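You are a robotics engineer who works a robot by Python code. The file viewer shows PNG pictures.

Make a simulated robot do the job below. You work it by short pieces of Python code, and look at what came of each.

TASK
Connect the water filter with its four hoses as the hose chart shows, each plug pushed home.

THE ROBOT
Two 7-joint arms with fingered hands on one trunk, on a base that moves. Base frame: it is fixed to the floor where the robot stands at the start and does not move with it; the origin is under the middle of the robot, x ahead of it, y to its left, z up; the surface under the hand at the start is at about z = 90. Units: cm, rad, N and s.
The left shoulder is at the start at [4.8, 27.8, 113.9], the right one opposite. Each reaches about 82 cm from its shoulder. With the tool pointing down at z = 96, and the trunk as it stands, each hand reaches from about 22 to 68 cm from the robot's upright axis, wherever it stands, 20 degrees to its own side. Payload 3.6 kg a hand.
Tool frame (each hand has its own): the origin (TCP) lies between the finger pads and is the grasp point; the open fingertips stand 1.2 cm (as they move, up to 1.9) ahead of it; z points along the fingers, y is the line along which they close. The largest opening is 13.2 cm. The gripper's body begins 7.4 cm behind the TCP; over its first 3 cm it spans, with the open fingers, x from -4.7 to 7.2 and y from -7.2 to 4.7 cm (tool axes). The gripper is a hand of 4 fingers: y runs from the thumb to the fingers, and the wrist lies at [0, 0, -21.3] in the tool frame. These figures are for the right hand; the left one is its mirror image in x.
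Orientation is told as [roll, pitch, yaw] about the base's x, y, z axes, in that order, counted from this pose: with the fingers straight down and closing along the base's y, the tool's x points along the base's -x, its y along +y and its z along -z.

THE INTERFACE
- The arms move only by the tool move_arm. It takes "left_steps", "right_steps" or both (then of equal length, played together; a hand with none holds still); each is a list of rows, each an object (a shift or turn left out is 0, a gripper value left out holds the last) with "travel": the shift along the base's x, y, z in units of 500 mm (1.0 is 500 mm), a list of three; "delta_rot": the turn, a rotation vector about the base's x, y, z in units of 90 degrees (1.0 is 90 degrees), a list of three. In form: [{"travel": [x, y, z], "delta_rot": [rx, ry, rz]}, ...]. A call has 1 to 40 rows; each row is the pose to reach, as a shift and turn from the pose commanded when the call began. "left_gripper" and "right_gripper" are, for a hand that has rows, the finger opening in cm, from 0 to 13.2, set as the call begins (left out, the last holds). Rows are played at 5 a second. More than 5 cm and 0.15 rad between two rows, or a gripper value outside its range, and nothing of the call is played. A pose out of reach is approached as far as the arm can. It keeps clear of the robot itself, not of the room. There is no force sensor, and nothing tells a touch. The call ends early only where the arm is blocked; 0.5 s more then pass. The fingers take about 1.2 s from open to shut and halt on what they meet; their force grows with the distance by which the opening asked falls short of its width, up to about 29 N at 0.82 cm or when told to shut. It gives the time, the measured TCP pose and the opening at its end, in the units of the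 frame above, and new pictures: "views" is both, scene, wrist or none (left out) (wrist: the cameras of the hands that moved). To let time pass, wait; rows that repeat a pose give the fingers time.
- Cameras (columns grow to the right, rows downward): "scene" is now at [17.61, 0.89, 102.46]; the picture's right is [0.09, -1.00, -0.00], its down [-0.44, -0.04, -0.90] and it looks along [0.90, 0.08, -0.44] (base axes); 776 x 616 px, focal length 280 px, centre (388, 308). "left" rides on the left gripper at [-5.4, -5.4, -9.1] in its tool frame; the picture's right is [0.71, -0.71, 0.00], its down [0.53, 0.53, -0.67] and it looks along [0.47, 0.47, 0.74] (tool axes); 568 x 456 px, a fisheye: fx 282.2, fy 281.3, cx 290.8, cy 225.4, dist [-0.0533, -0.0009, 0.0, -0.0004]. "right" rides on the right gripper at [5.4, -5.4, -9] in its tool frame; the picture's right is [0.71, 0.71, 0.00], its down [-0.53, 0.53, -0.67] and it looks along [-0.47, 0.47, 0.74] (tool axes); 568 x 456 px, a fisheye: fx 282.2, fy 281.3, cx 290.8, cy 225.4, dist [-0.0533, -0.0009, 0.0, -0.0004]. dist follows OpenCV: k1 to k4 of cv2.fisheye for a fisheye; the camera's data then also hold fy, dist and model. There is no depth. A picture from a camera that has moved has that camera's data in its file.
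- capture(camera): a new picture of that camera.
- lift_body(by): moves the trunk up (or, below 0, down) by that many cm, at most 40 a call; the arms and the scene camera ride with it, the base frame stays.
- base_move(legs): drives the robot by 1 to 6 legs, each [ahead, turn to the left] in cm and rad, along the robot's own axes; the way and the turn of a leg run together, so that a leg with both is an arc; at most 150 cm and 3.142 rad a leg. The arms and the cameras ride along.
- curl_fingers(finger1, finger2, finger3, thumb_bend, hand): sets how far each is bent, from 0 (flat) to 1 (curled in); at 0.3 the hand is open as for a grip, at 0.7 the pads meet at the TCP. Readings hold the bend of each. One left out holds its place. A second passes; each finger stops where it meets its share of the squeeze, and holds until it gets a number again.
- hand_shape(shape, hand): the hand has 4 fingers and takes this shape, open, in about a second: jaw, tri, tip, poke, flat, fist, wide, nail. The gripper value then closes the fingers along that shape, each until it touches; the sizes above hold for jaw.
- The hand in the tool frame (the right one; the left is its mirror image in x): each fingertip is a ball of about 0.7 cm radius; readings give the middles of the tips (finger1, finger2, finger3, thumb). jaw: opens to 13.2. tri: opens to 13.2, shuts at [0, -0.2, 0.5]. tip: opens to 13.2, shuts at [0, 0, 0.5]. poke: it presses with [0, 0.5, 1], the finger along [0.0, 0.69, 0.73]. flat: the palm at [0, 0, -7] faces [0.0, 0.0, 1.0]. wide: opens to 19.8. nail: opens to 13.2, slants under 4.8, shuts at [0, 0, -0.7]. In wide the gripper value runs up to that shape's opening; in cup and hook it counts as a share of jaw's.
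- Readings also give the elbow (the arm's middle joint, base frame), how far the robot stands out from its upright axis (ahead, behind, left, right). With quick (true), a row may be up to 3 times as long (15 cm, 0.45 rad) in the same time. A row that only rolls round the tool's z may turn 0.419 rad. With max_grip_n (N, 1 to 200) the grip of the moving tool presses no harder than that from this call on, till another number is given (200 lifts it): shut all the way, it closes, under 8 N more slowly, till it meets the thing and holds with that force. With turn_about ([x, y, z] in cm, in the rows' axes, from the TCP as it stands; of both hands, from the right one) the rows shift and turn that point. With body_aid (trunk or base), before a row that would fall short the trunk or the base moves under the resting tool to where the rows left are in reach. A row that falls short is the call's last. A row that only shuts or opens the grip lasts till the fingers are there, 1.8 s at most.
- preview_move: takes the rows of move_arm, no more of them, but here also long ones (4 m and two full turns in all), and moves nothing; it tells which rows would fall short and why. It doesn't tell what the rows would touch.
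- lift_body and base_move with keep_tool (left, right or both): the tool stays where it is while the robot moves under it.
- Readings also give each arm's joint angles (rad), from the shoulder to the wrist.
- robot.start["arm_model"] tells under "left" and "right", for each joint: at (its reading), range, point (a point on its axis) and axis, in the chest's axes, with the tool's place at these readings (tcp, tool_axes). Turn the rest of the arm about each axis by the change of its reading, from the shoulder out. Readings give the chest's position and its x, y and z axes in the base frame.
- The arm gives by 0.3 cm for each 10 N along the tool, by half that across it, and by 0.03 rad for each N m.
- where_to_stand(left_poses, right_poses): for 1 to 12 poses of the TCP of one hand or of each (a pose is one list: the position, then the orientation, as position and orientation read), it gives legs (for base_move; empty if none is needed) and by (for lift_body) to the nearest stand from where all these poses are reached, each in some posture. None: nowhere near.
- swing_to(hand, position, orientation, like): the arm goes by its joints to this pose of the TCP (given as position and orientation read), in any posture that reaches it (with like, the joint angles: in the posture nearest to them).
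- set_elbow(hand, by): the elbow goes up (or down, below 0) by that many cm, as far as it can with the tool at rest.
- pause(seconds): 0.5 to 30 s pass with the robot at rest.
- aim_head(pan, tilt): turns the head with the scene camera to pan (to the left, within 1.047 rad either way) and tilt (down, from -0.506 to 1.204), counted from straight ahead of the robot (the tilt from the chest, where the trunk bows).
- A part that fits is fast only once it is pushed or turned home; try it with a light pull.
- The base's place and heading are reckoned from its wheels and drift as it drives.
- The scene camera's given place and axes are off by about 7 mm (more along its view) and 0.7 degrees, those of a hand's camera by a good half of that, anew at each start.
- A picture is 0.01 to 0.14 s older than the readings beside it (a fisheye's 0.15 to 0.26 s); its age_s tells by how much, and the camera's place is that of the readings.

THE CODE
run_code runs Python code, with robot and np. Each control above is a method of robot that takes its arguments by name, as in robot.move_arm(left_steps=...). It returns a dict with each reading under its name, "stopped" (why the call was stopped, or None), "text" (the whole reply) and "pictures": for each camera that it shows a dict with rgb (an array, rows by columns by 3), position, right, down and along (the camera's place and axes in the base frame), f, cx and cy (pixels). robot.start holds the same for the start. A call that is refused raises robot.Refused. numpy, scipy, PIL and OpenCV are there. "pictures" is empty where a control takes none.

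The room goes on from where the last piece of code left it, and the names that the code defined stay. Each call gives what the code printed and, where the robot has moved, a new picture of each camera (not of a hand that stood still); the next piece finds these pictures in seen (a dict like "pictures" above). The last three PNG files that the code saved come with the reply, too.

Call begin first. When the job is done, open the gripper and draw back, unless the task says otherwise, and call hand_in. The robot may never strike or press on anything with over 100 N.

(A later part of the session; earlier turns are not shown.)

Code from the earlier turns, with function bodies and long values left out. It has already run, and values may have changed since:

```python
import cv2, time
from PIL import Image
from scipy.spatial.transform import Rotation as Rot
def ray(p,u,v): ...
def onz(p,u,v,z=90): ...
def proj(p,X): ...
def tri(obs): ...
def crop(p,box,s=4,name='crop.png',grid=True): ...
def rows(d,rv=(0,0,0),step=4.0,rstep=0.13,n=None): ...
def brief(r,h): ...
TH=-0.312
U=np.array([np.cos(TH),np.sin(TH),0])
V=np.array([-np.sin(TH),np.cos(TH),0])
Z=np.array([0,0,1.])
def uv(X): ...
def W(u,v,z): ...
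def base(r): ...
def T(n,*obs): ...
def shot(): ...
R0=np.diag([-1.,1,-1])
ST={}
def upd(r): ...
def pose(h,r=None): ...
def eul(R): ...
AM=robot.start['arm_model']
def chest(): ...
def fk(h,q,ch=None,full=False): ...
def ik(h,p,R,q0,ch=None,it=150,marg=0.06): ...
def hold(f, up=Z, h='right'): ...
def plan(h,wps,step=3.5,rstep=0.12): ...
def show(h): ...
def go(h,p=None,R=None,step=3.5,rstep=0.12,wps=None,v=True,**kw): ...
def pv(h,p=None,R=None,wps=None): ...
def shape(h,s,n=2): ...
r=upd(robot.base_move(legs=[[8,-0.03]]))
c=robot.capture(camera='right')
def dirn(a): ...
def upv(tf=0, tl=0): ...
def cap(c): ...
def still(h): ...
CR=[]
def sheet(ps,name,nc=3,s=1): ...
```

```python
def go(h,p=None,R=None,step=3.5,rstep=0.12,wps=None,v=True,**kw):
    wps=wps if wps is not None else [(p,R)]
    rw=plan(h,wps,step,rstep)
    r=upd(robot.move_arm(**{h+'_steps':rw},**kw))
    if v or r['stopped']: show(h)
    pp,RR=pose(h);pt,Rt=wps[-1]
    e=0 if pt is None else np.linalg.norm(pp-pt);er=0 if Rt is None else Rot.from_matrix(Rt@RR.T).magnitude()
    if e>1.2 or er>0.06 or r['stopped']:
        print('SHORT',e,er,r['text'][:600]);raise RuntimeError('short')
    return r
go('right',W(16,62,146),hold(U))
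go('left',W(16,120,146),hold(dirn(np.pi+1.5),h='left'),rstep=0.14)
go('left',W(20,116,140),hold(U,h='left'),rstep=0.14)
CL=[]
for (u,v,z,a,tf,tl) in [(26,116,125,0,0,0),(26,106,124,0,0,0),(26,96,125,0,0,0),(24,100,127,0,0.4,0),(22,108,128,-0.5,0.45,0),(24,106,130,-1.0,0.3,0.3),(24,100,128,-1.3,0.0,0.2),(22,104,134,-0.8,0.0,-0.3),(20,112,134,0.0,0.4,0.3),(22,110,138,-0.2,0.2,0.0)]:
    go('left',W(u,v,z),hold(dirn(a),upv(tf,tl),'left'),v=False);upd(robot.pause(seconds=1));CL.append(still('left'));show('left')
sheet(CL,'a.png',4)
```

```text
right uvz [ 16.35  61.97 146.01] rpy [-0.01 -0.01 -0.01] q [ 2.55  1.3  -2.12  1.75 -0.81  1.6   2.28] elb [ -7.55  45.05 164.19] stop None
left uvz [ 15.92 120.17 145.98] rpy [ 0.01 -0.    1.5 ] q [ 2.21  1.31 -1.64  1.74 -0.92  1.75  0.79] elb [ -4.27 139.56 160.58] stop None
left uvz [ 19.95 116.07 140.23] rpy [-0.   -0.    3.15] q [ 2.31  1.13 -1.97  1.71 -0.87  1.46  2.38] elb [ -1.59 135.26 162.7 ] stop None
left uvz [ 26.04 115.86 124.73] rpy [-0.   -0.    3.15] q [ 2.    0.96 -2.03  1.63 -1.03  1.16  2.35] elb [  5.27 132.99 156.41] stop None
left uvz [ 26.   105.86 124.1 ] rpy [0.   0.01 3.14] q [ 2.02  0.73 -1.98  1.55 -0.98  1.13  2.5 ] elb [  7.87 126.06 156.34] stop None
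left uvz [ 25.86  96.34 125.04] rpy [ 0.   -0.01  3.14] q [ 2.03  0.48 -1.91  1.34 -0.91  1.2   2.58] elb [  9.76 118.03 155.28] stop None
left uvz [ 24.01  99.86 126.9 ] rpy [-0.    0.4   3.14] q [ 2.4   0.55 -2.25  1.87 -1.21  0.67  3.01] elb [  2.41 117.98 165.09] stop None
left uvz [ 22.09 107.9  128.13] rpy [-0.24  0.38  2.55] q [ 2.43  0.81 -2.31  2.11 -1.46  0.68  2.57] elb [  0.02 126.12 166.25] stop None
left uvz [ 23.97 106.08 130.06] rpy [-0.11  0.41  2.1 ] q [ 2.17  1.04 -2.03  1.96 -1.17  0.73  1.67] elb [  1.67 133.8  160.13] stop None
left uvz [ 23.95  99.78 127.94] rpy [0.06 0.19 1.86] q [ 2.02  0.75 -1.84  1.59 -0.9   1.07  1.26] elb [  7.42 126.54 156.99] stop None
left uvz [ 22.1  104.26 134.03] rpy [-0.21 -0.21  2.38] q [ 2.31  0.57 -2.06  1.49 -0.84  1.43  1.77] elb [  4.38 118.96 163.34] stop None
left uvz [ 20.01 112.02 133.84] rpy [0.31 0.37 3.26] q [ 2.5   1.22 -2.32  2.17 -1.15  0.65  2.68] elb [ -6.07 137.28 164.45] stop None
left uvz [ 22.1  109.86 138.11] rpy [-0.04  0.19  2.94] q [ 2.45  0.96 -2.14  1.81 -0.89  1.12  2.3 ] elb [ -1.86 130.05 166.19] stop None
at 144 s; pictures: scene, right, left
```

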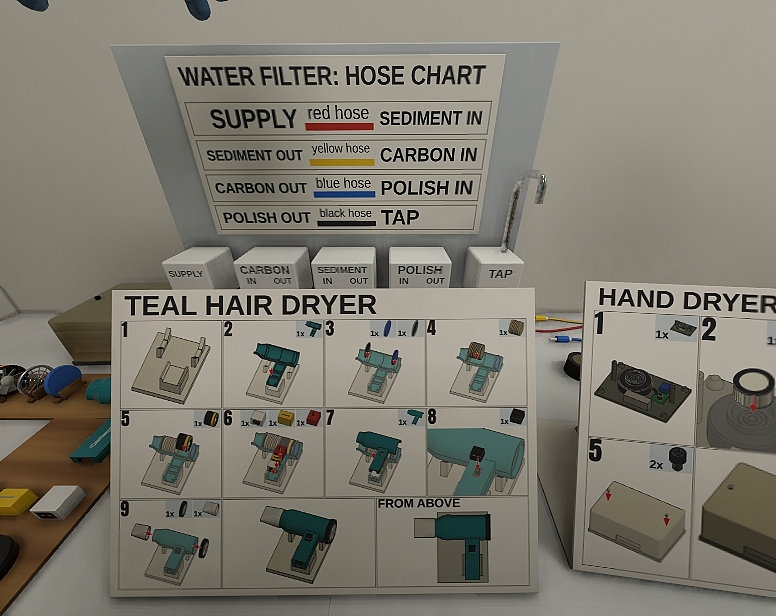

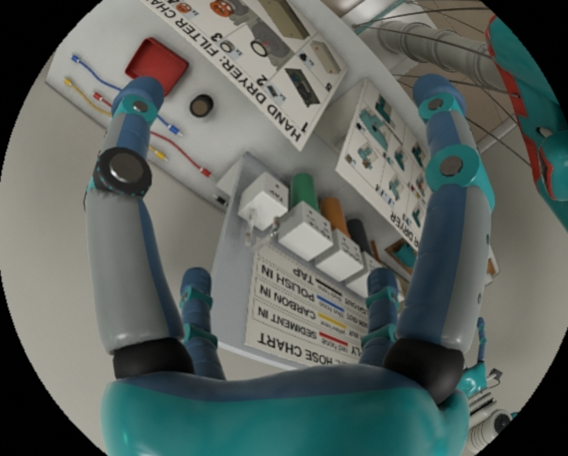

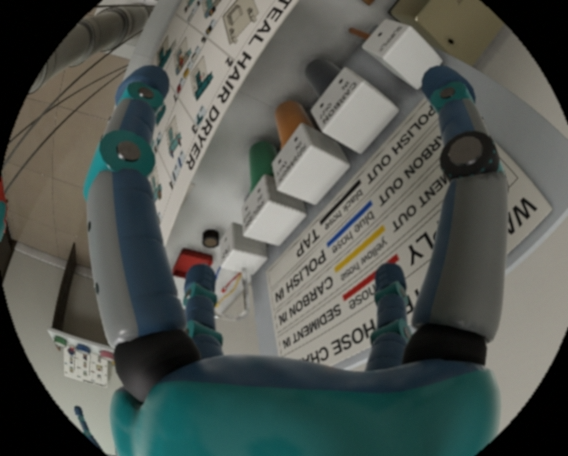

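```python
from scipy.optimize import least_squares
from scipy.sparse import lil_matrix
def camR(p): return np.c_[p['right'],p['down'],p['along']]
def handmask(L):
    g=np.array([p['rgb'] for p in L],float);sd=g.std(0).mean(2);m=(sd<9).astype(np.uint8)
    m=cv2.morphologyEx(m,cv2.MORPH_OPEN,np.ones((5,5),np.uint8));m=cv2.morphologyEx(m,cv2.MORPH_CLOSE,np.ones((15,15),np.uint8));m=cv2.dilate(m,np.ones((13,13),np.uint8));return 1-m
MR,ML=handmask(CR),handmask(CL)
Image.fromarray(np.hstack([CR[0]['rgb']*MR[...,None],CL[0]['rgb']*ML[...,None]])).save('a.png')
ALL=CR+CL;side=[0]*len(CR)+[1]*len(CL)
sift=cv2.SIFT_create(contrastThreshold=0.02)
FE=[]
for p,sd in zip(ALL,side):
    g=cv2.cvtColor(p['rgb'],cv2.COLOR_RGB2GRAY)
    k,d=sift.detectAndCompute(g,(ML if sd else MR)*255)
    xy=np.array([a.pt for a in k])-0.25
    FE.append((xy,d,np.array([ray(p,*a)[1] for a in xy])))
print([len(f[0]) for f in FE])
par={}
def find(a):
    while par.setdefault(a,a)!=a:a=par[a]
    return a
bf=cv2.BFMatcher();nm=0
for i in range(len(ALL)):
  for j in range(i+1,len(ALL)):
    oi,oj=np.array(ALL[i]['position']),np.array(ALL[j]['position'])
    for m,n in bf.knnMatch(FE[i][1],FE[j][1],k=2):
        if m.distance<0.72*n.distance:
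            a,b=FE[i][2][m.queryIdx],FE[j][2][m.trainIdx];c=np.cross(a,b)
            if np.linalg.norm(c)<0.03: continue
            t=np.linalg.lstsq(np.c_[a,-b],oj-oi,rcond=None)[0]
            if t.min()>8 and t.max()<70 and abs((oj-oi)@c)/np.linalg.norm(c)<0.9:
                par[find((i,m.queryIdx))]=find((j,m.trainIdx));nm+=1
G={}
for a in list(par):G.setdefault(find(a),[]).append(a)
TR=[]
for g in G.values():
    if len(g)>=3 and len(set(a[0] for a in g))==len(g):
        ob=[(i,*FE[i][0][k]) for i,k in g]
        X,e=tri([(ALL[i],u,v) for i,u,v in ob])
        if max(e)<1.0: TR.append((X,ob))
print(nm,len(TR),np.bincount([o[0] for t in TR for o in t[1]]))
for h,L in(('right',CR),('left',CL)):
    for p in L[:3]:
        t,R=p['tool'];print(h,R.T@(p['position']-t),np.round((R.T@camR(p)).ravel(),4).tolist())
```

```text
[895, 892, 1510, 1159, 1199, 813, 1242, 1476, 1567, 1252, 758, 986, 922, 1643, 1189, 1080, 797, 1144, 1554, 1360]
5582 814 [141 118 225 227 128  12  98 357 359 238  48 132  75 154 193 120  47  94
 229 181]
right [ 5.4  -5.3  -9.03] [0.7059, -0.5282, -0.4719, 0.7083, 0.5259, 0.471, -0.0006, -0.6667, 0.7454]
right [ 5.42 -5.43 -9.  ] [0.7068, -0.5248, -0.4745, 0.7074, 0.5262, 0.4719, 0.002, -0.6692, 0.7432]
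right [ 5.38 -5.28 -9.03] [0.7076, -0.5256, -0.4723, 0.7066, 0.5266, 0.4726, 0.0004, -0.6681, 0.744]
left [-5.45 -5.45 -9.11] [0.7075, 0.5273, 0.4707, -0.7068, 0.5262, 0.4729, 0.0018, -0.6672, 0.7448]
left [-5.55 -5.45 -9.1 ] [0.7082, 0.5263, 0.4707, -0.706, 0.528, 0.472, -0.0002, -0.6666, 0.7454]
left [-5.57 -5.29 -9.15] [0.7071, 0.5253, 0.4734, -0.7071, 0.527, 0.4714, -0.0018, -0.6681, 0.7441]
at 144 s; pictures: a.png
```

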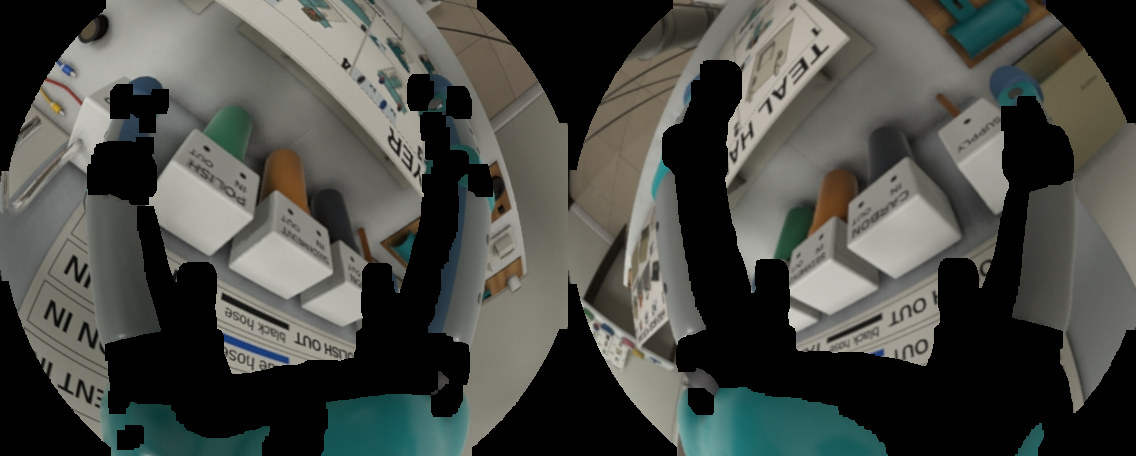

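```python
def blob(p,q,rad=7,minc=35):
    g=cv2.cvtColor(p['rgb'],cv2.COLOR_RGB2GRAY).astype(float);x,y=int(round(q[0])),int(round(q[1]))
    if not(rad+8<x<g.shape[1]-rad-8 and rad+8<y<g.shape[0]-rad-8): return None
    gs=cv2.GaussianBlur(g,(0,0),1.0);w=gs[y-rad:y+rad+1,x-rad:x+rad+1];iy,ix=np.unravel_index(w.argmin(),w.shape);x+=ix-rad;y+=iy-rad
    n=8;w=g[y-n:y+n+1,x-n:x+n+1];bg=np.percentile(w,70);mn=gs[y,x]
    if bg-mn<minc: return None
    th=bg-0.35*(bg-mn);lab=cv2.connectedComponents((w<th).astype(np.uint8))[1];m=lab==lab[n,n]
    if lab[n,n]==0 or m[0].any() or m[-1].any() or m[:,0].any() or m[:,-1].any(): return None
    wt=(th-w)*m;yy,xx=np.mgrid[-n:n+1,-n:n+1]
    return np.array([x+(wt*xx).sum()/wt.sum(),y+(wt*yy).sum()/wt.sum()])
a=T('sedOUT',(CR[0],290,211),(CR[1],219,158));b=T('sedIN',(CR[0],318,233),(CR[1],256,185));c=T('polIN',(CR[0],243,175),(CR[1],165,119));d=T('carOUT',(CR[0],352,259),(CR[1],303,220))
def onu(p,x,y,u):
    o,dd=ray(p,x,y);return o+dd*(u-uv(o)[0])/(dd@U)
u0=uv(a)[0]
PT=dict(sedOUT=a,sedIN=b,polIN=c,carOUT=d,polOUT=onu(CR[0],206,148,u0),tap=onu(CR[1],71,53,u0),carIN=onu(CR[1],330,241,u0))
PT['sup']=PT['carIN']+(PT['polOUT']-PT['tap'])
PO={}
for n,X in PT.items():
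    ob=[]
    for i,p in enumerate(ALL):
        q=proj(p,X);bq=blob(p,q,5)
        if bq is not None and (ML if side[i] else MR)[int(bq[1]),int(bq[0])]: ob.append((i,*bq))
    X2,e=tri([(ALL[i],u,v) for i,u,v in ob]);print(n,uv(X),uv(X2),len(ob),e);PO[n]=(X2,ob)
def projv(Xc,p):
    r=np.hypot(Xc[:,0],Xc[:,1]);t=np.arctan2(r,Xc[:,2]);k=p['dist'];td=t*(1+k[0]*t**2+k[1]*t**4+k[2]*t**6+k[3]*t**8)
    return np.c_[p['cx']+p['f']*td*Xc[:,0]/r,p['cy']+p['fy']*td*Xc[:,1]/r]
def BA(TRK,sp=0.07,sr=0.002):
    N=len(ALL);M=len(TRK)
    ci=np.array([o[0] for t in TRK for o in t[1]]);pi=np.array([j for j,t in enumerate(TRK) for o in t[1]]);xy=np.array([o[1:] for t in TRK for o in t[1]])
    C0=np.array([p['position'] for p in ALL]);RR=np.array([camR(p) for p in ALL]);sd=np.array(side)
    def res(x):
        he=x[:12].reshape(2,6);dp=x[12:12+6*N].reshape(N,6);X=x[12+6*N:].reshape(M,3)
        R=RR@Rot.from_rotvec(he[sd,3:]).as_matrix()@Rot.from_rotvec(dp[:,3:]).as_matrix();C=C0+np.einsum('nij,nj->ni',RR,he[sd,:3])+dp[:,:3]
        Xc=np.einsum('nji,nj->ni',R[ci],X[pi]-C[ci]);e=(projv(Xc,ALL[0])-xy)/0.4
        e=e/np.sqrt(np.sqrt(1+(e**2).sum(1,keepdims=True)/4))
        return np.r_[e.ravel(),(dp/np.r_[[sp]*3,[sr]*3]).ravel(),(he/np.r_[[.4]*3,[.008]*3]).ravel()]
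    n=len(ci);S=lil_matrix((2*n+6*N+12,12+6*N+3*M),dtype=int)
    for k in range(n):
        for cc in (range(6*sd[ci[k]],6*sd[ci[k]]+6),range(12+6*ci[k],18+6*ci[k]),range(12+6*N+3*pi[k],15+6*N+3*pi[k])):
            S[2*k:2*k+2,cc.start:cc.stop]=1
    for k in range(6*N):S[2*n+k,12+k]=1
    for k in range(12):S[2*n+6*N+k,k]=1
    from scipy.optimize._numdiff import approx_derivative,group_columns
    import scipy.sparse as sp_,scipy.sparse.linalg as spl
    S=S.tocsr();gr=group_columns(S)
    x=np.r_[np.zeros(12+6*N),np.array([t[0] for t in TRK]).ravel()]
    for it in range(12):
        f=res(x);J=approx_derivative(res,x,method='2-point',sparsity=(S,gr));H=(J.T@J).tocsc()
        x=x-spl.spsolve(H+1e-6*sp_.identity(len(x),format='csc'),J.T@f)
    f=res(x);e=np.linalg.norm(f[:2*n].reshape(-1,2),axis=1)*0.4
    return x[:12].reshape(2,6),x[12:12+6*N].reshape(N,6),x[12+6*N:].reshape(M,3),e,pi
t0=time.time()
TRK=list(PO.values())+TR
he,dp,X,e,pi=BA(TRK);print(time.time()-t0,np.median(e))
TRK2=[(X[j],[o for o,ee in zip(t[1],e[pi==j]) if ee<1.2]) for j,t in enumerate(TRK)];TRK2=TRK2[:8]+[t for t in TRK2[8:] if len(t[1])>=3]
he,dp,X,e,pi=BA(TRK2);print(np.median(e),len(TRK2))
np.set_printoptions(precision=3);print(he);print(dp*[1,1,1,100,100,100])
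for j,n in enumerate(PO):print(n,uv(X[j]),e[pi==j].round(1))
np.set_printoptions(precision=2)
```

```text
sedOUT [ 34.08  96.43 109.94] [0.12, 0.12]
sedIN [ 34.05 101.07 109.95] [0.09, 0.09]
polIN [ 34.18  89.83 109.84] [0.14, 0.14]
carOUT [ 33.82 107.52 110.24] [0.1, 0.1]
sedOUT [ 34.08  96.43 109.94] [ 34.44  96.79 109.21] 12 [0.08, 0.31, 0.25, 0.24, 0.29, 0.28, 0.12, 0.41, 0.24, 0.52, 0.4, 0.31]
sedIN [ 34.05 101.07 109.95] [ 34.42 101.52 109.15] 12 [0.14, 0.26, 0.25, 0.28, 0.28, 0.15, 0.41, 0.24, 0.46, 0.27, 0.31, 0.3]
polIN [ 34.18  89.83 109.84] [ 34.59  89.94 109.12] 11 [0.1, 0.33, 0.23, 0.25, 0.15, 0.07, 0.29, 0.38, 0.27, 0.23, 0.32]
carOUT [ 33.82 107.52 110.24] [ 34.32 108.15 109.28] 8 [0.21, 0.15, 0.19, 0.24, 0.27, 0.11, 0.25, 0.37]
polOUT [ 34.08  85.09 109.93] [ 34.58  85.2  109.17] 10 [0.05, 0.25, 0.24, 0.14, 0.05, 0.29, 0.27, 0.22, 0.26, 0.28]
tap [ 34.08  76.03 110.48] [ 34.71  75.6  109.23] 7 [0.44, 0.26, 0.11, 0.05, 0.16, 0.2, 0.16]
carIN [ 34.08 112.32 110.04] [ 34.49 112.66 109.69] 5 [0.25, 0.24, 0.36, 0.41, 0.47]
sup [ 34.08 121.38 109.49] [ 34.21 122.59 109.09] 2 [0.31, 0.31]
3.7218921184539795 0.19759620085117846
0.2304379057415533 807
[[ 0.053  0.163  0.387 -0.     0.007  0.005]
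 [-0.112  0.402  0.744  0.001 -0.003  0.003]]
[[ 0.131 -0.003 -0.05   0.088  0.032 -0.082]
 [-0.104 -0.026 -0.021  0.166  0.096  0.182]
 [-0.071 -0.063 -0.071 -0.113  0.032 -0.04 ]
 [ 0.042 -0.011  0.08  -0.088 -0.152  0.05 ]
 [ 0.019  0.042  0.06   0.116 -0.066  0.006]
 [-0.045  0.053  0.043 -0.023  0.012 -0.09 ]
 [-0.064 -0.031  0.036 -0.068 -0.012 -0.023]
 [ 0.037  0.173  0.039 -0.026  0.018  0.063]
 [ 0.048 -0.037 -0.016 -0.103  0.1   -0.025]
 [-0.061 -0.061  0.003  0.049 -0.015 -0.01 ]
 [ 0.019 -0.039 -0.016 -0.045  0.051  0.041]
 [ 0.025 -0.023  0.029  0.038  0.021 -0.142]
 [ 0.008 -0.033 -0.094  0.086 -0.073  0.053]
 [-0.064 -0.026 -0.039 -0.005 -0.09  -0.085]
 [-0.06   0.031  0.067 -0.114 -0.172  0.1  ]
 [ 0.034  0.047 -0.09   0.037 -0.023 -0.067]
 [ 0.072  0.017  0.02   0.085  0.128  0.123]
 [-0.037 -0.058 -0.05  -0.115  0.054 -0.06 ]
 [ 0.009  0.055  0.031  0.069  0.066  0.069]
 [ 0.063 -0.007  0.04  -0.027  0.016 -0.013]]
sedOUT [ 33.992  96.794 109.991] [0.1 0.1 0.1 0.1 0.2 0.1 0.1 0.1 0.2 0.1 0.  0.1]
sedIN [ 33.956 101.392 109.987] [0.1 0.  0.1 0.1 0.  0.  0.1 0.2 0.  0.  0.1 0. ]
polIN [ 34.03   90.196 110.008] [0.2 0.  0.1 0.1 0.2 0.1 0.1 0.1 0.1 0.1 0.1]
carOUT [ 33.91  107.996 109.984] [0.1 0.  0.1 0.1 0.  0.  0.1 0. ]
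polOUT [ 34.059  85.603 110.021] [0.1 0.2 0.1 0.1 0.1 0.1 0.1 0.1 0.2 0.1]
tap [ 34.118  76.337 110.044] [0.1 0.1 0.2 0.1 0.1 0.1 0.1]
carIN [ 33.898 112.646 109.958] [0.1 0.  0.1]
sup [ 33.801 121.917 109.987] [0.1 0.1]
at 144 s; pictures: none, as the robot has not moved
```

```python
HE=dict(right=he[0].copy(),left=he[1].copy())
MAPX=X.copy();MAPT=TRK2;MAPDP=dp.copy()
PORT0={n:X[j].copy() for j,n in enumerate(PO)}
def fix(p,h):
    if p.get('fixed'): return p
    p=dict(p);R=camR(p);p['position']=np.array(p['position'])+R@HE[h][:3];R=R@Rot.from_rotvec(HE[h][3:]).as_matrix()
    p['right'],p['down'],p['along']=R.T;p['fixed']=True;return p
def cap(c):
    r=robot.capture(camera=c);p=r['pictures'][c]
    if c!='scene': p=fix(p,c);p['tool']=pose(c)
    return p
# camera in the tool frame
CT={}
for h,L in(('right',CR),('left',CL)):
    ts=[];Rs=[]
    for p in L:
        t,R=p['tool'];q=fix(p,h);ts.append(R.T@(q['position']-t));Rs.append(R.T@camR(q))
    Rm=Rot.from_matrix(np.array(Rs)).mean().as_matrix()
    CT[h]={k:L[0][k] for k in('f','fy','cx','cy','dist')};CT[h].update(position=np.mean(ts,0),right=Rm[:,0],down=Rm[:,1],along=Rm[:,2]);print(h,CT[h]['position'],np.std(ts,0))
def rel(x,y,z):
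    X,Y,H=ST['robot x, y, heading'];return np.array([X+x*np.cos(H)-y*np.sin(H),Y+x*np.sin(H)+y*np.cos(H),z])
def rdir(a):
    H=ST['robot x, y, heading'][2]+a;return np.array([np.cos(H),np.sin(H),0])
go('left',rel(38,28,146),hold(U,h='left'))
def drive(legs):
    r=upd(robot.base_move(legs=legs));print('base',r['stopped'],np.round(base(r),3));return r
drive([[-10,0]]);drive([[0,1.75]])
```

```text
right [ 5.19 -5.06 -8.8 ] [0.06 0.11 0.06]
left [-4.97 -4.72 -8.78] [0.1  0.07 0.08]
left uvz [ 15.   120.45 145.93] rpy [0.   0.   3.14] q [ 2.58  1.28 -2.14  1.77 -0.78  1.57  2.28] elb [ -8.58 137.66 165.12] stop None
base None [-32.25  91.73   0.01]
base None [-25.9   92.72   1.75]
at 153 s; pictures: scene, right, left
```

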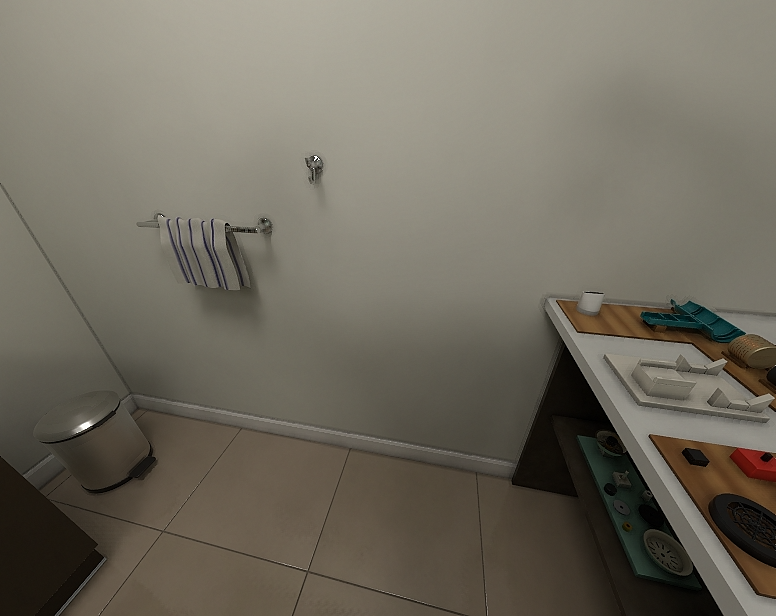

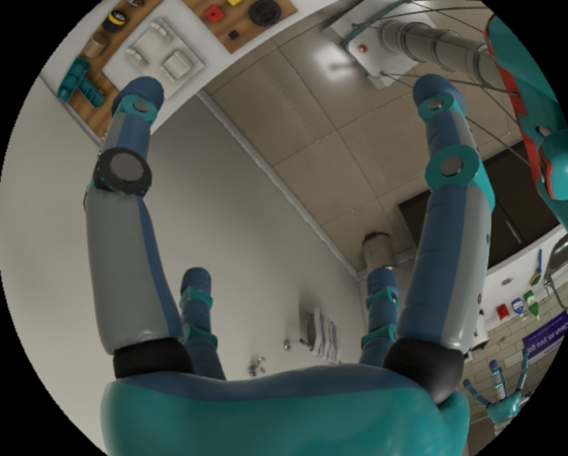

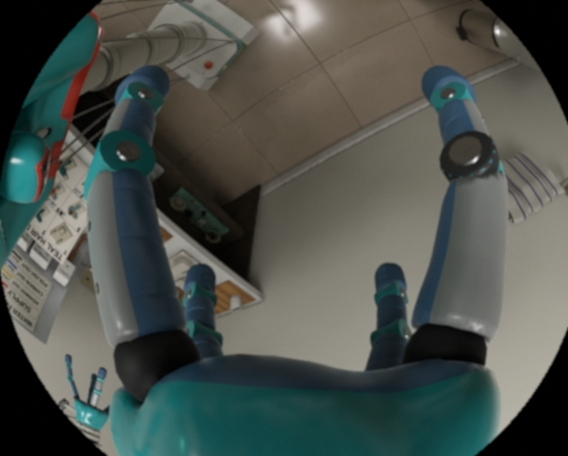

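```python
drive([[-42,-0.18]]);drive([[-26,0]])
show('right')
for n,(u,v) in dict(red=(54.1,25.8),yel=(56.3,11.8),blue=(48.4,11.3)).items():
    for dz in(0,-10):
        c,C=chest()
        q,e=ik('right',W(u,v,91.2),hold(-V),[0.6,1.5,-1.2,1.2,-1.2,1.3,-2.1],ch=(c+[0,0,dz],C));print(n,dz,q,round(e,4),uv(fk('right',q,(c+[0,0,dz],C),True)[2][3]))
```

```text
base None [-22.42  50.48   1.56]
base None [-22.66  24.51   1.56]
right uvz [  7.98  62.83 145.72] rpy [-0.   -0.    1.54] q [ 2.55  1.3  -2.12  1.75 -0.81  1.6   2.28] elb [ 24.48  39.03 164.49] stop None
red 0 [-0.25  1.53 -1.14  1.02 -0.37  0.55 -2.93] 0.0002 [ 36.85  23.16 135.59]
red -10 [-0.88  1.81 -0.55  1.28 -0.27  0.57 -2.94] 0.0006 [ 36.48  23.05 135.28]
yel 0 [-0.73  0.97  0.38  0.72 -1.58  1.03 -2.94] 0.0284 [ 30.65  10.68 127.21]
yel -10 [-1.09  1.11  0.46  1.01 -1.33  1.06 -2.84] 0.0008 [ 31.23   7.   126.1 ]
blue 0 [-1.04  1.3  -0.28  1.21 -0.76  0.47 -2.94] 0.0003 [ 33.35  10.32 137.2 ]
blue -10 [ 0.81  2.11 -2.51  1.71 -0.42  0.25 -2.94] 0.241 [ 34.32  21.47 141.13]
at 158 s; pictures: scene, right, left
```

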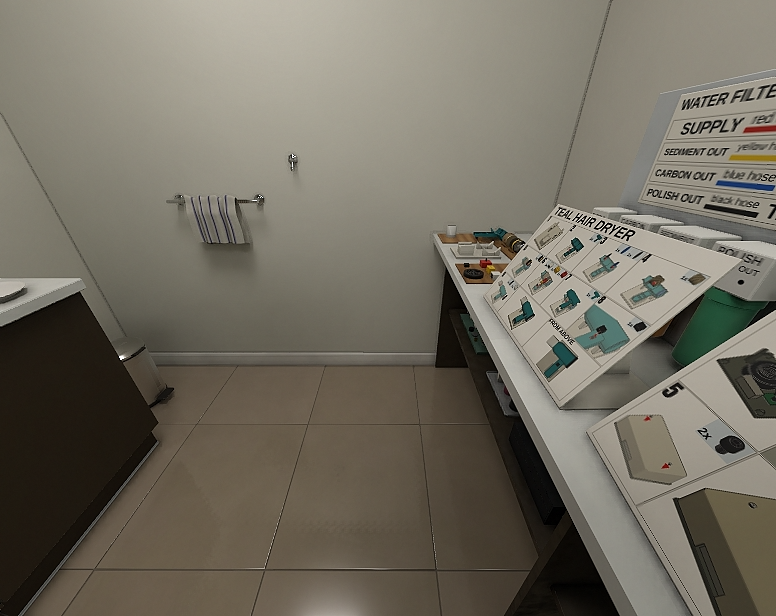

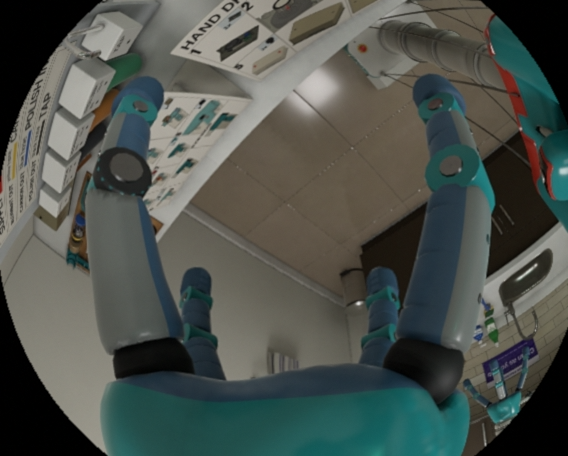

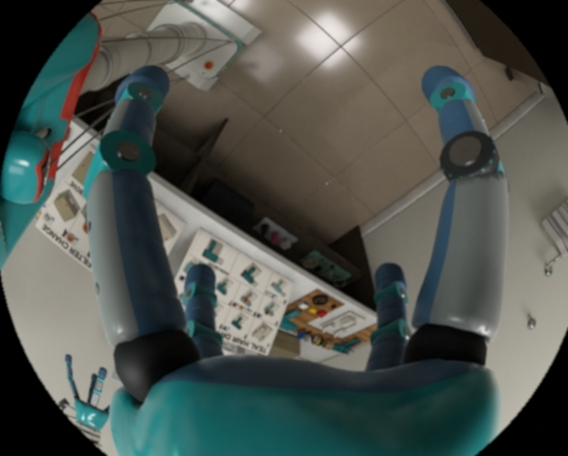

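```python
wps=[(W(28,48,140),hold(dirn(1.0))),(W(42,26,128),hold(dirn(0.3))),(W(43,20,110),hold(dirn(0.2)))]
print(pv('right',wps=wps))
go('right',wps=wps)
H1=still('right');Image.fromarray(cv2.resize(H1['rgb'],None,fx=2,fy=2,interpolation=cv2.INTER_CUBIC)).save('a.png')
```

```text
right hand would fall short: row 6, 7, 8, 9, 10, 11 (row 6: joint 2 at its end (1 is at the shoulder); short by 0.7 cm and 0.017 rad; another posture of the arm reaches the last pose; with body_aid the robot looks for a place from which the rows are in reach)
right fingertips at the last pose, as now bent (base frame): [[70.2, -21.5, 109.5], [78.2, -15.1, 109.5], [84.6, -23.1, 109.4], [76.6, -29.5, 109.4]]
right uvz [ 34.94  37.28 134.23] rpy [0.   0.   0.66] q [ 1.97  2.56 -1.55  2.13 -1.29  2.    2.46] elb [ 31.46  11.52 143.03] stop None
SHORT 30.82943216545626 0.45900164026123524 clock: 162.0
left_position: [1.55, 47.36, 145.64]
left_orientation: [0.0, 0.003, -1.911]
left_opening: 13.17
left_shape: jaw
left_bend: [0.3, 0.3, 0.3, 0.3]
left_fingertips: [[-7.24, 0.04, 0.49], [-0.02, 7.28, 0.57], [7.32, 0.04, 0.49], [-0.08, -7.4, 0.56]]
left_joint angles: [2.583, 1.279, -2.142, 1.768, -0.778, 1.585, 2.272]
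left_elbow: [-22.04, 30.64, 164.87]
right_position: [75.1, -3.25, 134.23]
right_orientation: [0.001, 0.001, 0.347]
right_opening: 13.15
right_shape: jaw
right_bend: [0.3, 0.3, 0.3, 0.3]
right_fingertips: [[7.35, 0.02, 0.5], [0.0, 7.29, 0.53], [-7.27, -0.01, 0.59], [-0.04
Traceback (most recent call last):
  File "code22", line 4, in <module>
    go('right',wps=wps)
    ~~^^^^^^^^^^^^^^^^^
  File "code17", line 10, in go
    print('SHORT',e,er,r['text'][:600]);raise RuntimeError('short')
                                        ^^^^^^^^^^^^^^^^^^^^^^^^^^^
RuntimeError: short
at 162 s; pictures: scene, right
```

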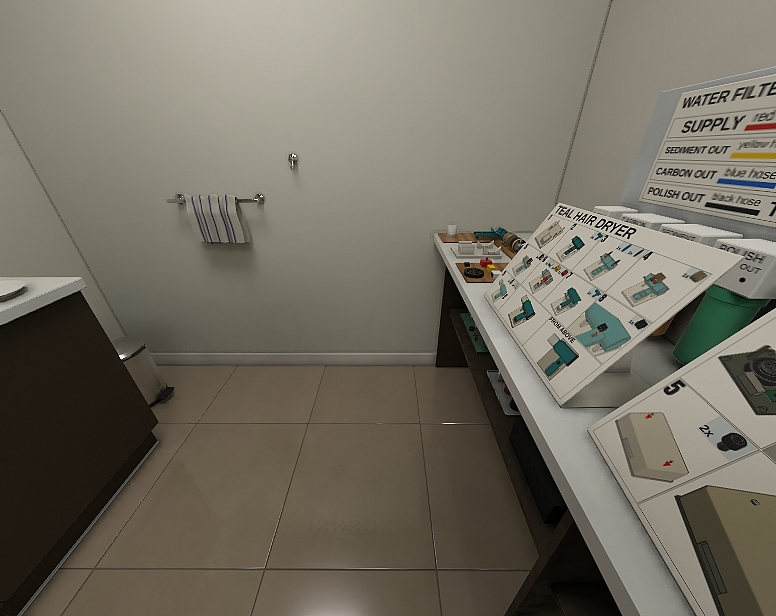

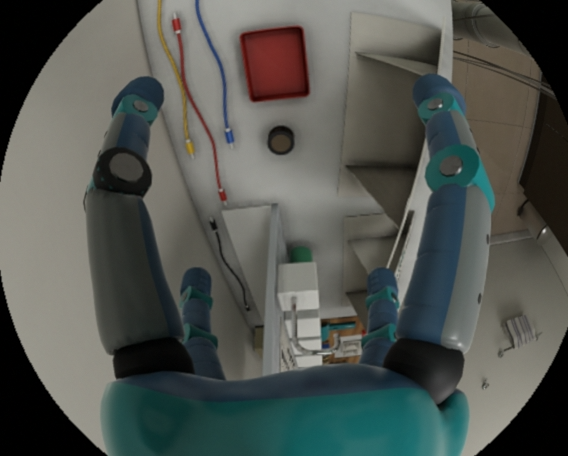

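```python
H1=still('right');crop(H1,(140,0,320,330),4,'a.png')
rng=np.random.default_rng(0)
def margin(h,q):
    rg=np.array(AM[h]['range']);return np.minimum(q-rg[:,0],rg[:,1]-q).min()
def sols(h,p,R,ch=None,n=30,marg=0.12,seed=None):
    rg=np.array(AM[h]['range']);out=[]
    for i in range(n):
        q0=rng.uniform(rg[:,0],rg[:,1])
        if seed is not None: q0=np.array(seed)+rng.normal(0,0.6,7)
        q,e=ik(h,p,R,q0,ch,60,marg)
        if e<2e-3: out.append(q)
    return out
def chat(u,v,hd,z=139.1):
    return W(u,v,z),Rot.from_rotvec([0,0,TH+hd]).as_matrix()
for bv in(24,10,-2):
  for z in(139,130):
    ch=chat(-22.5,bv,1.56,z);S=sols('right',W(54.1,25.8,91.2),hold(-V),ch,25)
    print('stand',bv,z,len(S))
    for q in sorted(S,key=lambda q:-margin('right',q))[:4]:print('   ',q,round(margin('right',q),2),uv(fk('right',q,ch,True)[2][3]))
```

```text
stand 24 139 14
    [-0.6   1.    0.35  1.   -1.81  1.12 -2.53] 0.47 [ 31.56  13.37 125.74]
    [-0.18  0.61  1.25  1.02  0.35 -1.56  0.21] 0.44 [ 25.75  20.68 115.47]
    [-0.53  0.87  0.57  1.01 -2.05  1.26 -2.58] 0.42 [ 29.85  13.69 122.68]
    [-0.52  0.87  0.57  1.   -2.05  1.26 -2.58] 0.42 [ 29.82  13.71 122.62]
stand 24 130 15
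    [-0.62  0.85  0.84  1.28  1.02 -1.54  0.62] 0.47 [ 29.3   11.03 114.89]
    [-0.71  0.94  0.72  1.27 -1.96  1.42 -2.46] 0.44 [ 30.46   9.99 117.9 ]
    [-0.73  0.96  0.69  1.27 -1.93  1.4  -2.45] 0.42 [ 30.68   9.87 118.49]
    [-0.51  0.77  0.97  1.28  0.84 -1.65  0.54] 0.35 [ 28.21  12.84 112.04]
stand 10 139 15
    [-0.19  1.07  0.1   0.85  1.25 -1.18  0.77] 0.81 [ 33.28   9.5  124.28]
    [ 0.06  1.41 -1.    0.86  2.18 -0.78  0.7 ] 0.69 [ 36.17  13.86 131.83]
    [-0.14  1.29 -0.46  0.85 -1.38  0.94 -2.35] 0.65 [ 35.41  11.09 128.99]
    [-0.11  1.31 -0.56  0.85 -1.31  0.91 -2.36] 0.64 [ 35.61  11.53 129.59]
stand 10 130 17
    [-0.4   1.55 -0.32  1.14 -1.23  0.95 -2.25] 0.75 [ 36.95   8.86 128.52]
    [-0.35  1.59 -0.44  1.14 -1.14  0.9  -2.27] 0.73 [ 37.03   9.67 129.42]
    [-0.45  1.46 -0.12  1.14 -1.4   1.05 -2.22] 0.7 [ 36.63   7.4  126.44]
    [-0.05  1.7  -0.95  1.16 -0.87  0.78 -2.37] 0.63 [ 37.06  12.44 131.7 ]
stand -2 139 0
stand -2 130 15
    [ 0.25  1.36 -0.59  0.8   1.67 -1.18  0.93] 0.76 [ 35.67   6.15 123.11]
    [ 0.19  1.3  -0.38  0.79 -1.63  1.26 -2.22] 0.75 [ 35.35   5.7  121.59]
    [ 0.52  1.47 -1.25  0.81 -1.04  1.01 -2.28] 0.72 [ 35.83   8.36 126.67]
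    [ 0.17  1.26 -0.26  0.79  1.41 -1.3   0.92] 0.71 [ 35.11   5.54 120.69]
at 163 s; pictures: scene, a.png
```

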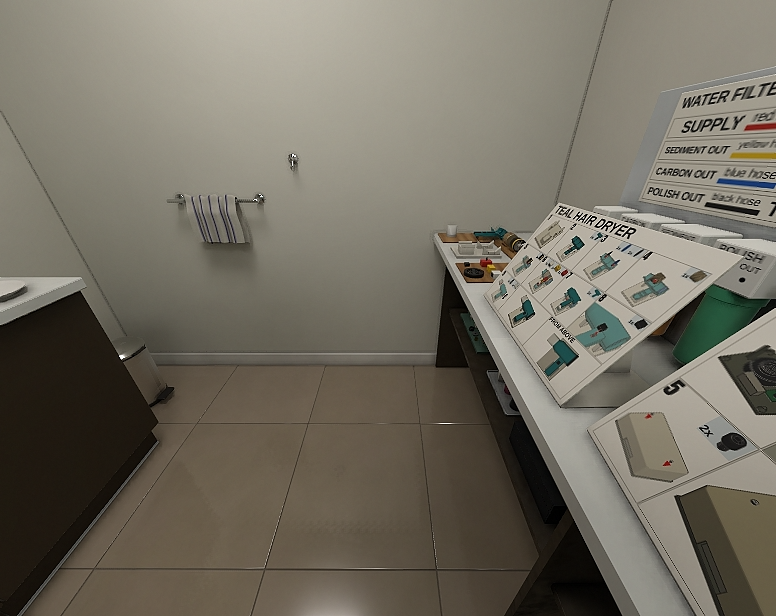

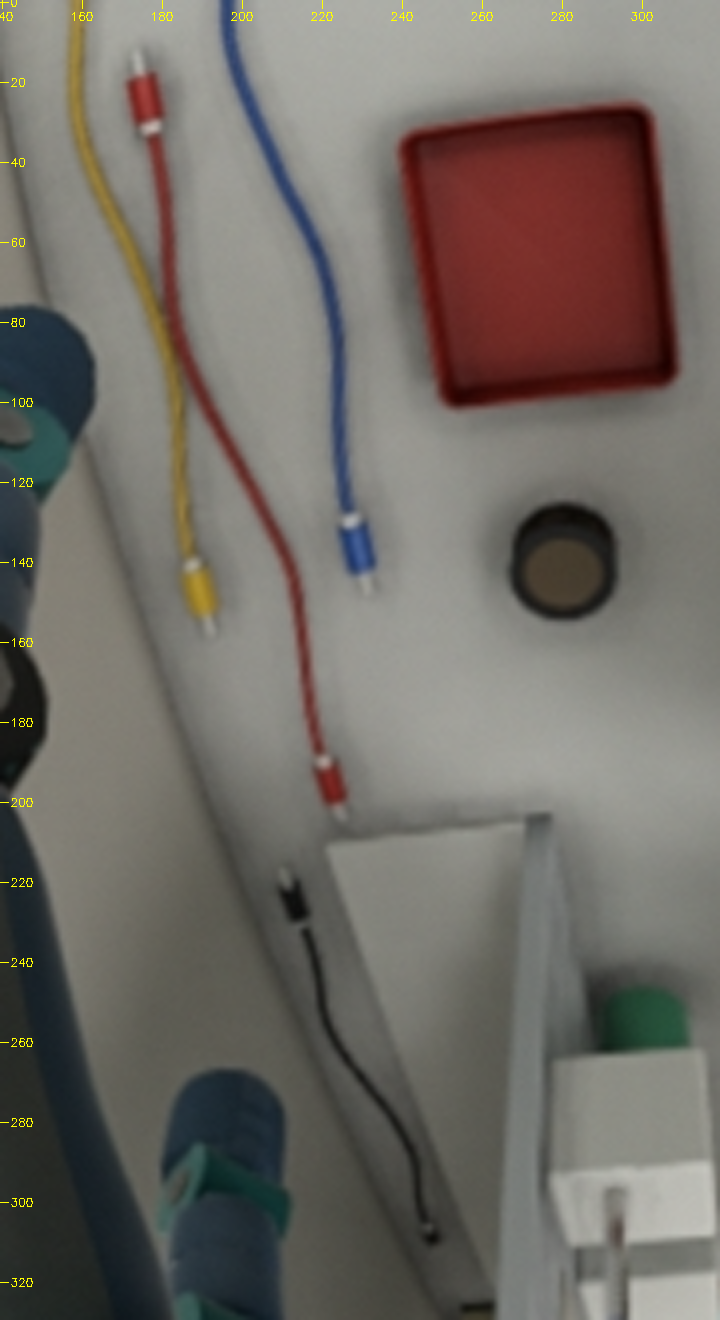

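```python
go('right',wps=[(W(28,48,140),hold(dirn(1.0))),(W(14,62,140),hold(dirn(1.5)))])
drive([[-14,0]]);show('right')
wps=[(W(30,48,134),hold(dirn(1.5))),(W(43,34,124),hold(dirn(1.5))),(W(46,22,110),hold(dirn(1.5)))]
print(pv('right',wps=wps))
```

```text
right uvz [ 14.21  61.64 139.9 ] rpy [-0.   -0.    1.49] q [ 1.84  1.54 -1.34  1.88 -1.09  1.8   2.41] elb [ 31.71  39.7  153.58] stop None
base None [-22.56  10.34   1.56]
right uvz [ 13.86  47.78 139.87] rpy [-0.  -0.   1.5] q [ 1.84  1.54 -1.34  1.88 -1.09  1.8   2.4 ] elb [ 31.05  25.85 153.79] stop None
every row is in reach
right fingertips at the last pose, as now bent (base frame): [[78.1, -28.1, 109.5], [74.1, -18.6, 109.6], [83.6, -14.6, 109.5], [87.6, -24.0, 109.5]]
at 167 s; pictures: scene, right, left
```

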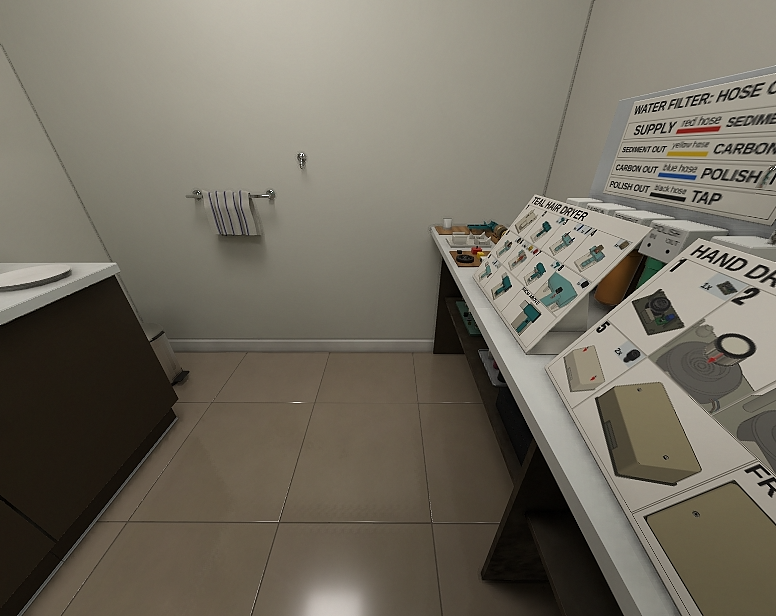

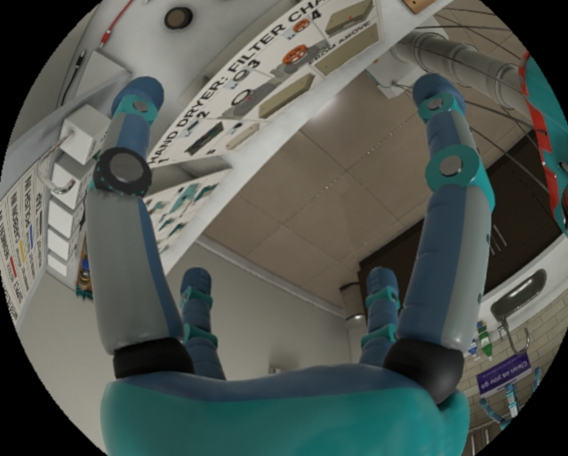

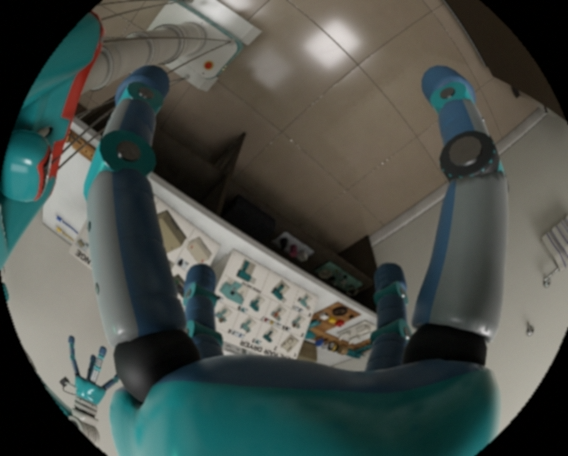

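```python
go('right',wps=wps)
H2=still('right')
go('right',wps=[(W(46,22,108),hold(dirn(3.0))),(W(48,25,104),hold(dirn(4.6)))],rstep=0.14)
H3=still('right')
Image.fromarray(cv2.resize(H2['rgb'],None,fx=2,fy=2,interpolation=cv2.INTER_CUBIC)).save('a.png')
Image.fromarray(cv2.resize(H3['rgb'],None,fx=2,fy=2,interpolation=cv2.INTER_CUBIC)).save('b.png')
```

```text
right uvz [ 46.11  21.82 109.98] rpy [-0.  -0.   1.5] q [ 1.35  2.28 -2.18  1.76 -1.26  0.85  1.15] elb [ 33.13   3.57 149.74] stop None
right uvz [ 47.87  25.05 103.99] rpy [ 0.01 -0.   -1.69] q [ 1.16  1.97 -2.24  1.58 -0.98  0.61 -2.07] elb [ 35.54  11.94 148.15] stop None
at 177 s; pictures: scene, right, a.png, b.png
```

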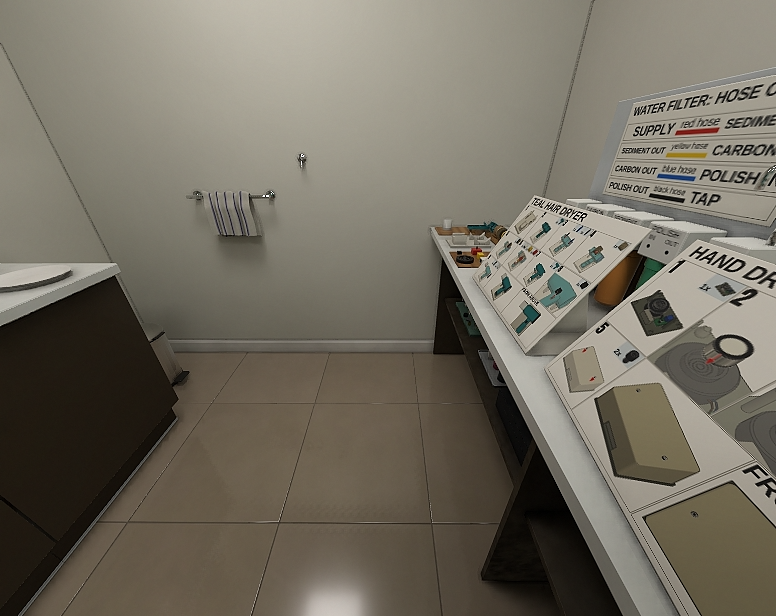

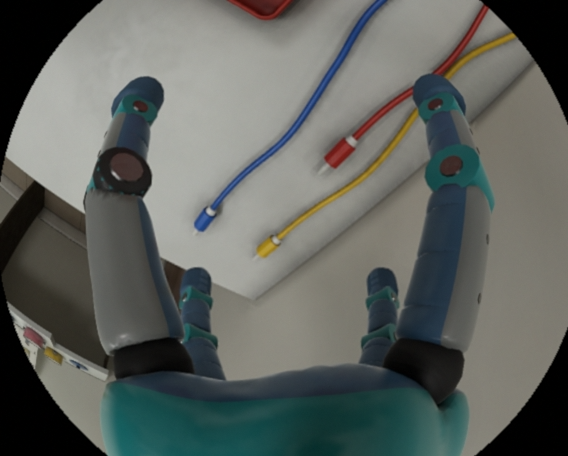

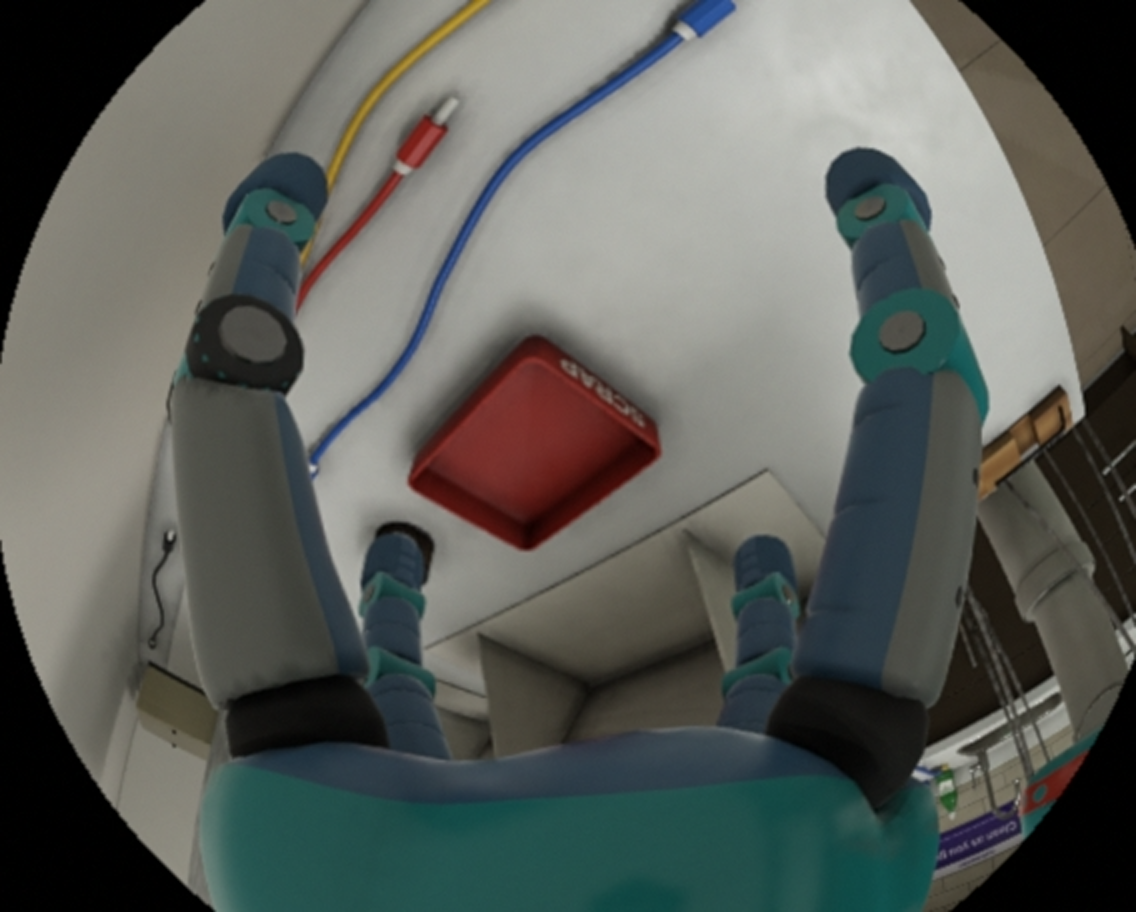

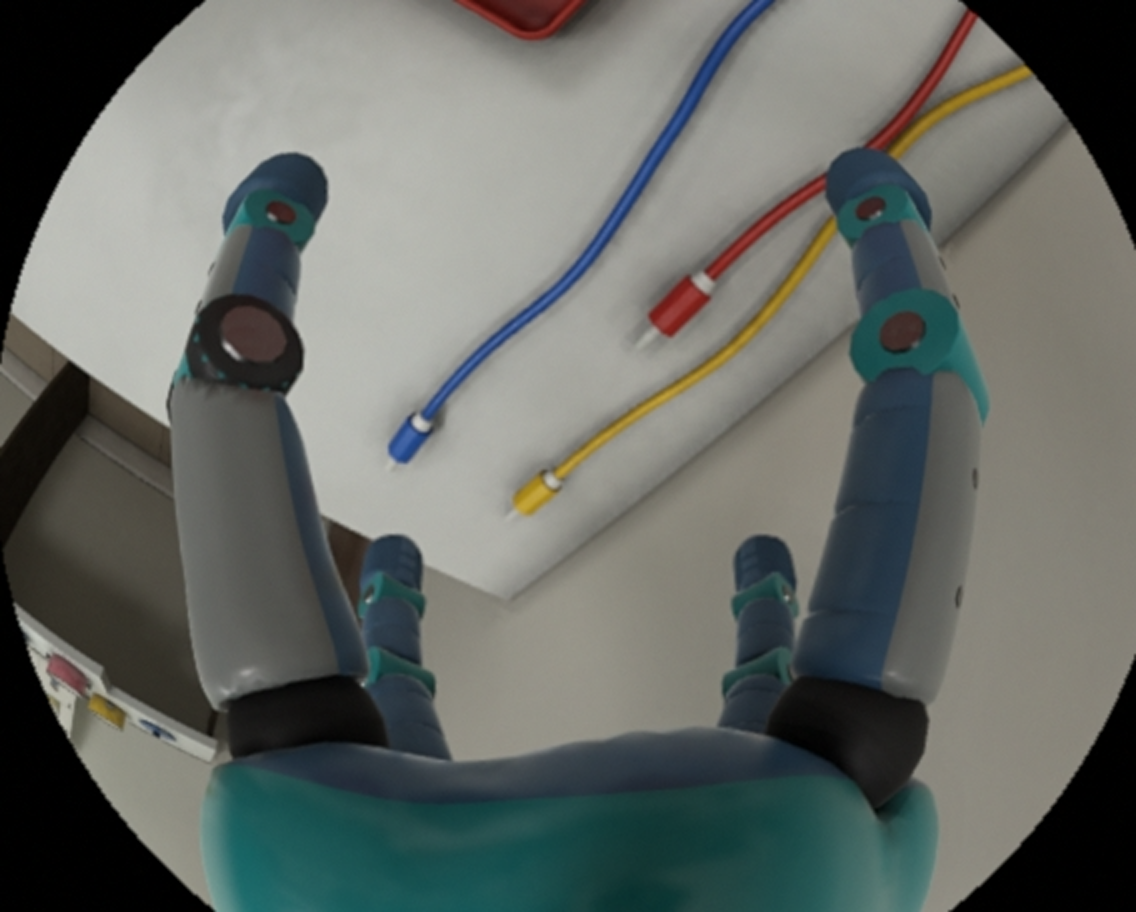

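```python
X=T('red centre',(H2,210.5,71.5),(H3,339.5,153))
for q in[(255,299),(400,185),(520,72)]:print('table back',uv(onz(H3,*q)))
c=uv(X)
go('right',W(c[0]-1,c[1]+1,97),hold(dirn(4.6)))
H4=still('right')
go('right',W(c[0]-3,c[1]-5,96),hold(dirn(4.4)))
H5=still('right')
def around(p,X,w=40,s=10,name='a.png',save=True,pts=None):
    q=proj(p,X);x,y=int(q[0]),int(q[1]);x=min(max(x,w),p['rgb'].shape[1]-w);y=min(max(y,w),p['rgb'].shape[0]-w)
    crop(p,(x-w,y-w,x+w,y+w),s,'/tmp/_c.png');im=np.array(Image.open('/tmp/_c.png'))
    if pts is not None:
        for P_ in pts:
            a=(proj(p,P_)-[x-w,y-w]+0.5)*s;cv2.circle(im,(int(a[0]),int(a[1])),1,(0,255,0),-1)
    if save: Image.fromarray(im).save(name)
    return im
Image.fromarray(np.hstack([around(H4,X,save=False),around(H5,X,save=False)])).save('a.png')
Image.fromarray(np.hstack([around(H2,X,save=False),around(H3,X,save=False)])).save('b.png')
```

```text
red centre [53.82 24.71 91.29] [0.03, 0.03]
table back [61.39 -0.34 90.  ]
table back [61.84 25.88 90.  ]
table back [61.87 45.77 90.  ]
right uvz [52.78 25.91 96.92] rpy [-0.    0.01 -1.68] q [ 0.72  1.66 -2.05  1.16 -0.38  0.59 -2.55] elb [ 36.05  18.13 140.9 ] stop None
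right uvz [50.79 19.61 96.04] rpy [ 0.   -0.   -1.88] q [ 0.61  1.74 -2.05  1.34 -0.28  0.43 -2.49] elb [ 36.44  15.49 142.23] stop None
at 181 s; pictures: scene, right, a.png, _c.png, b.png
```

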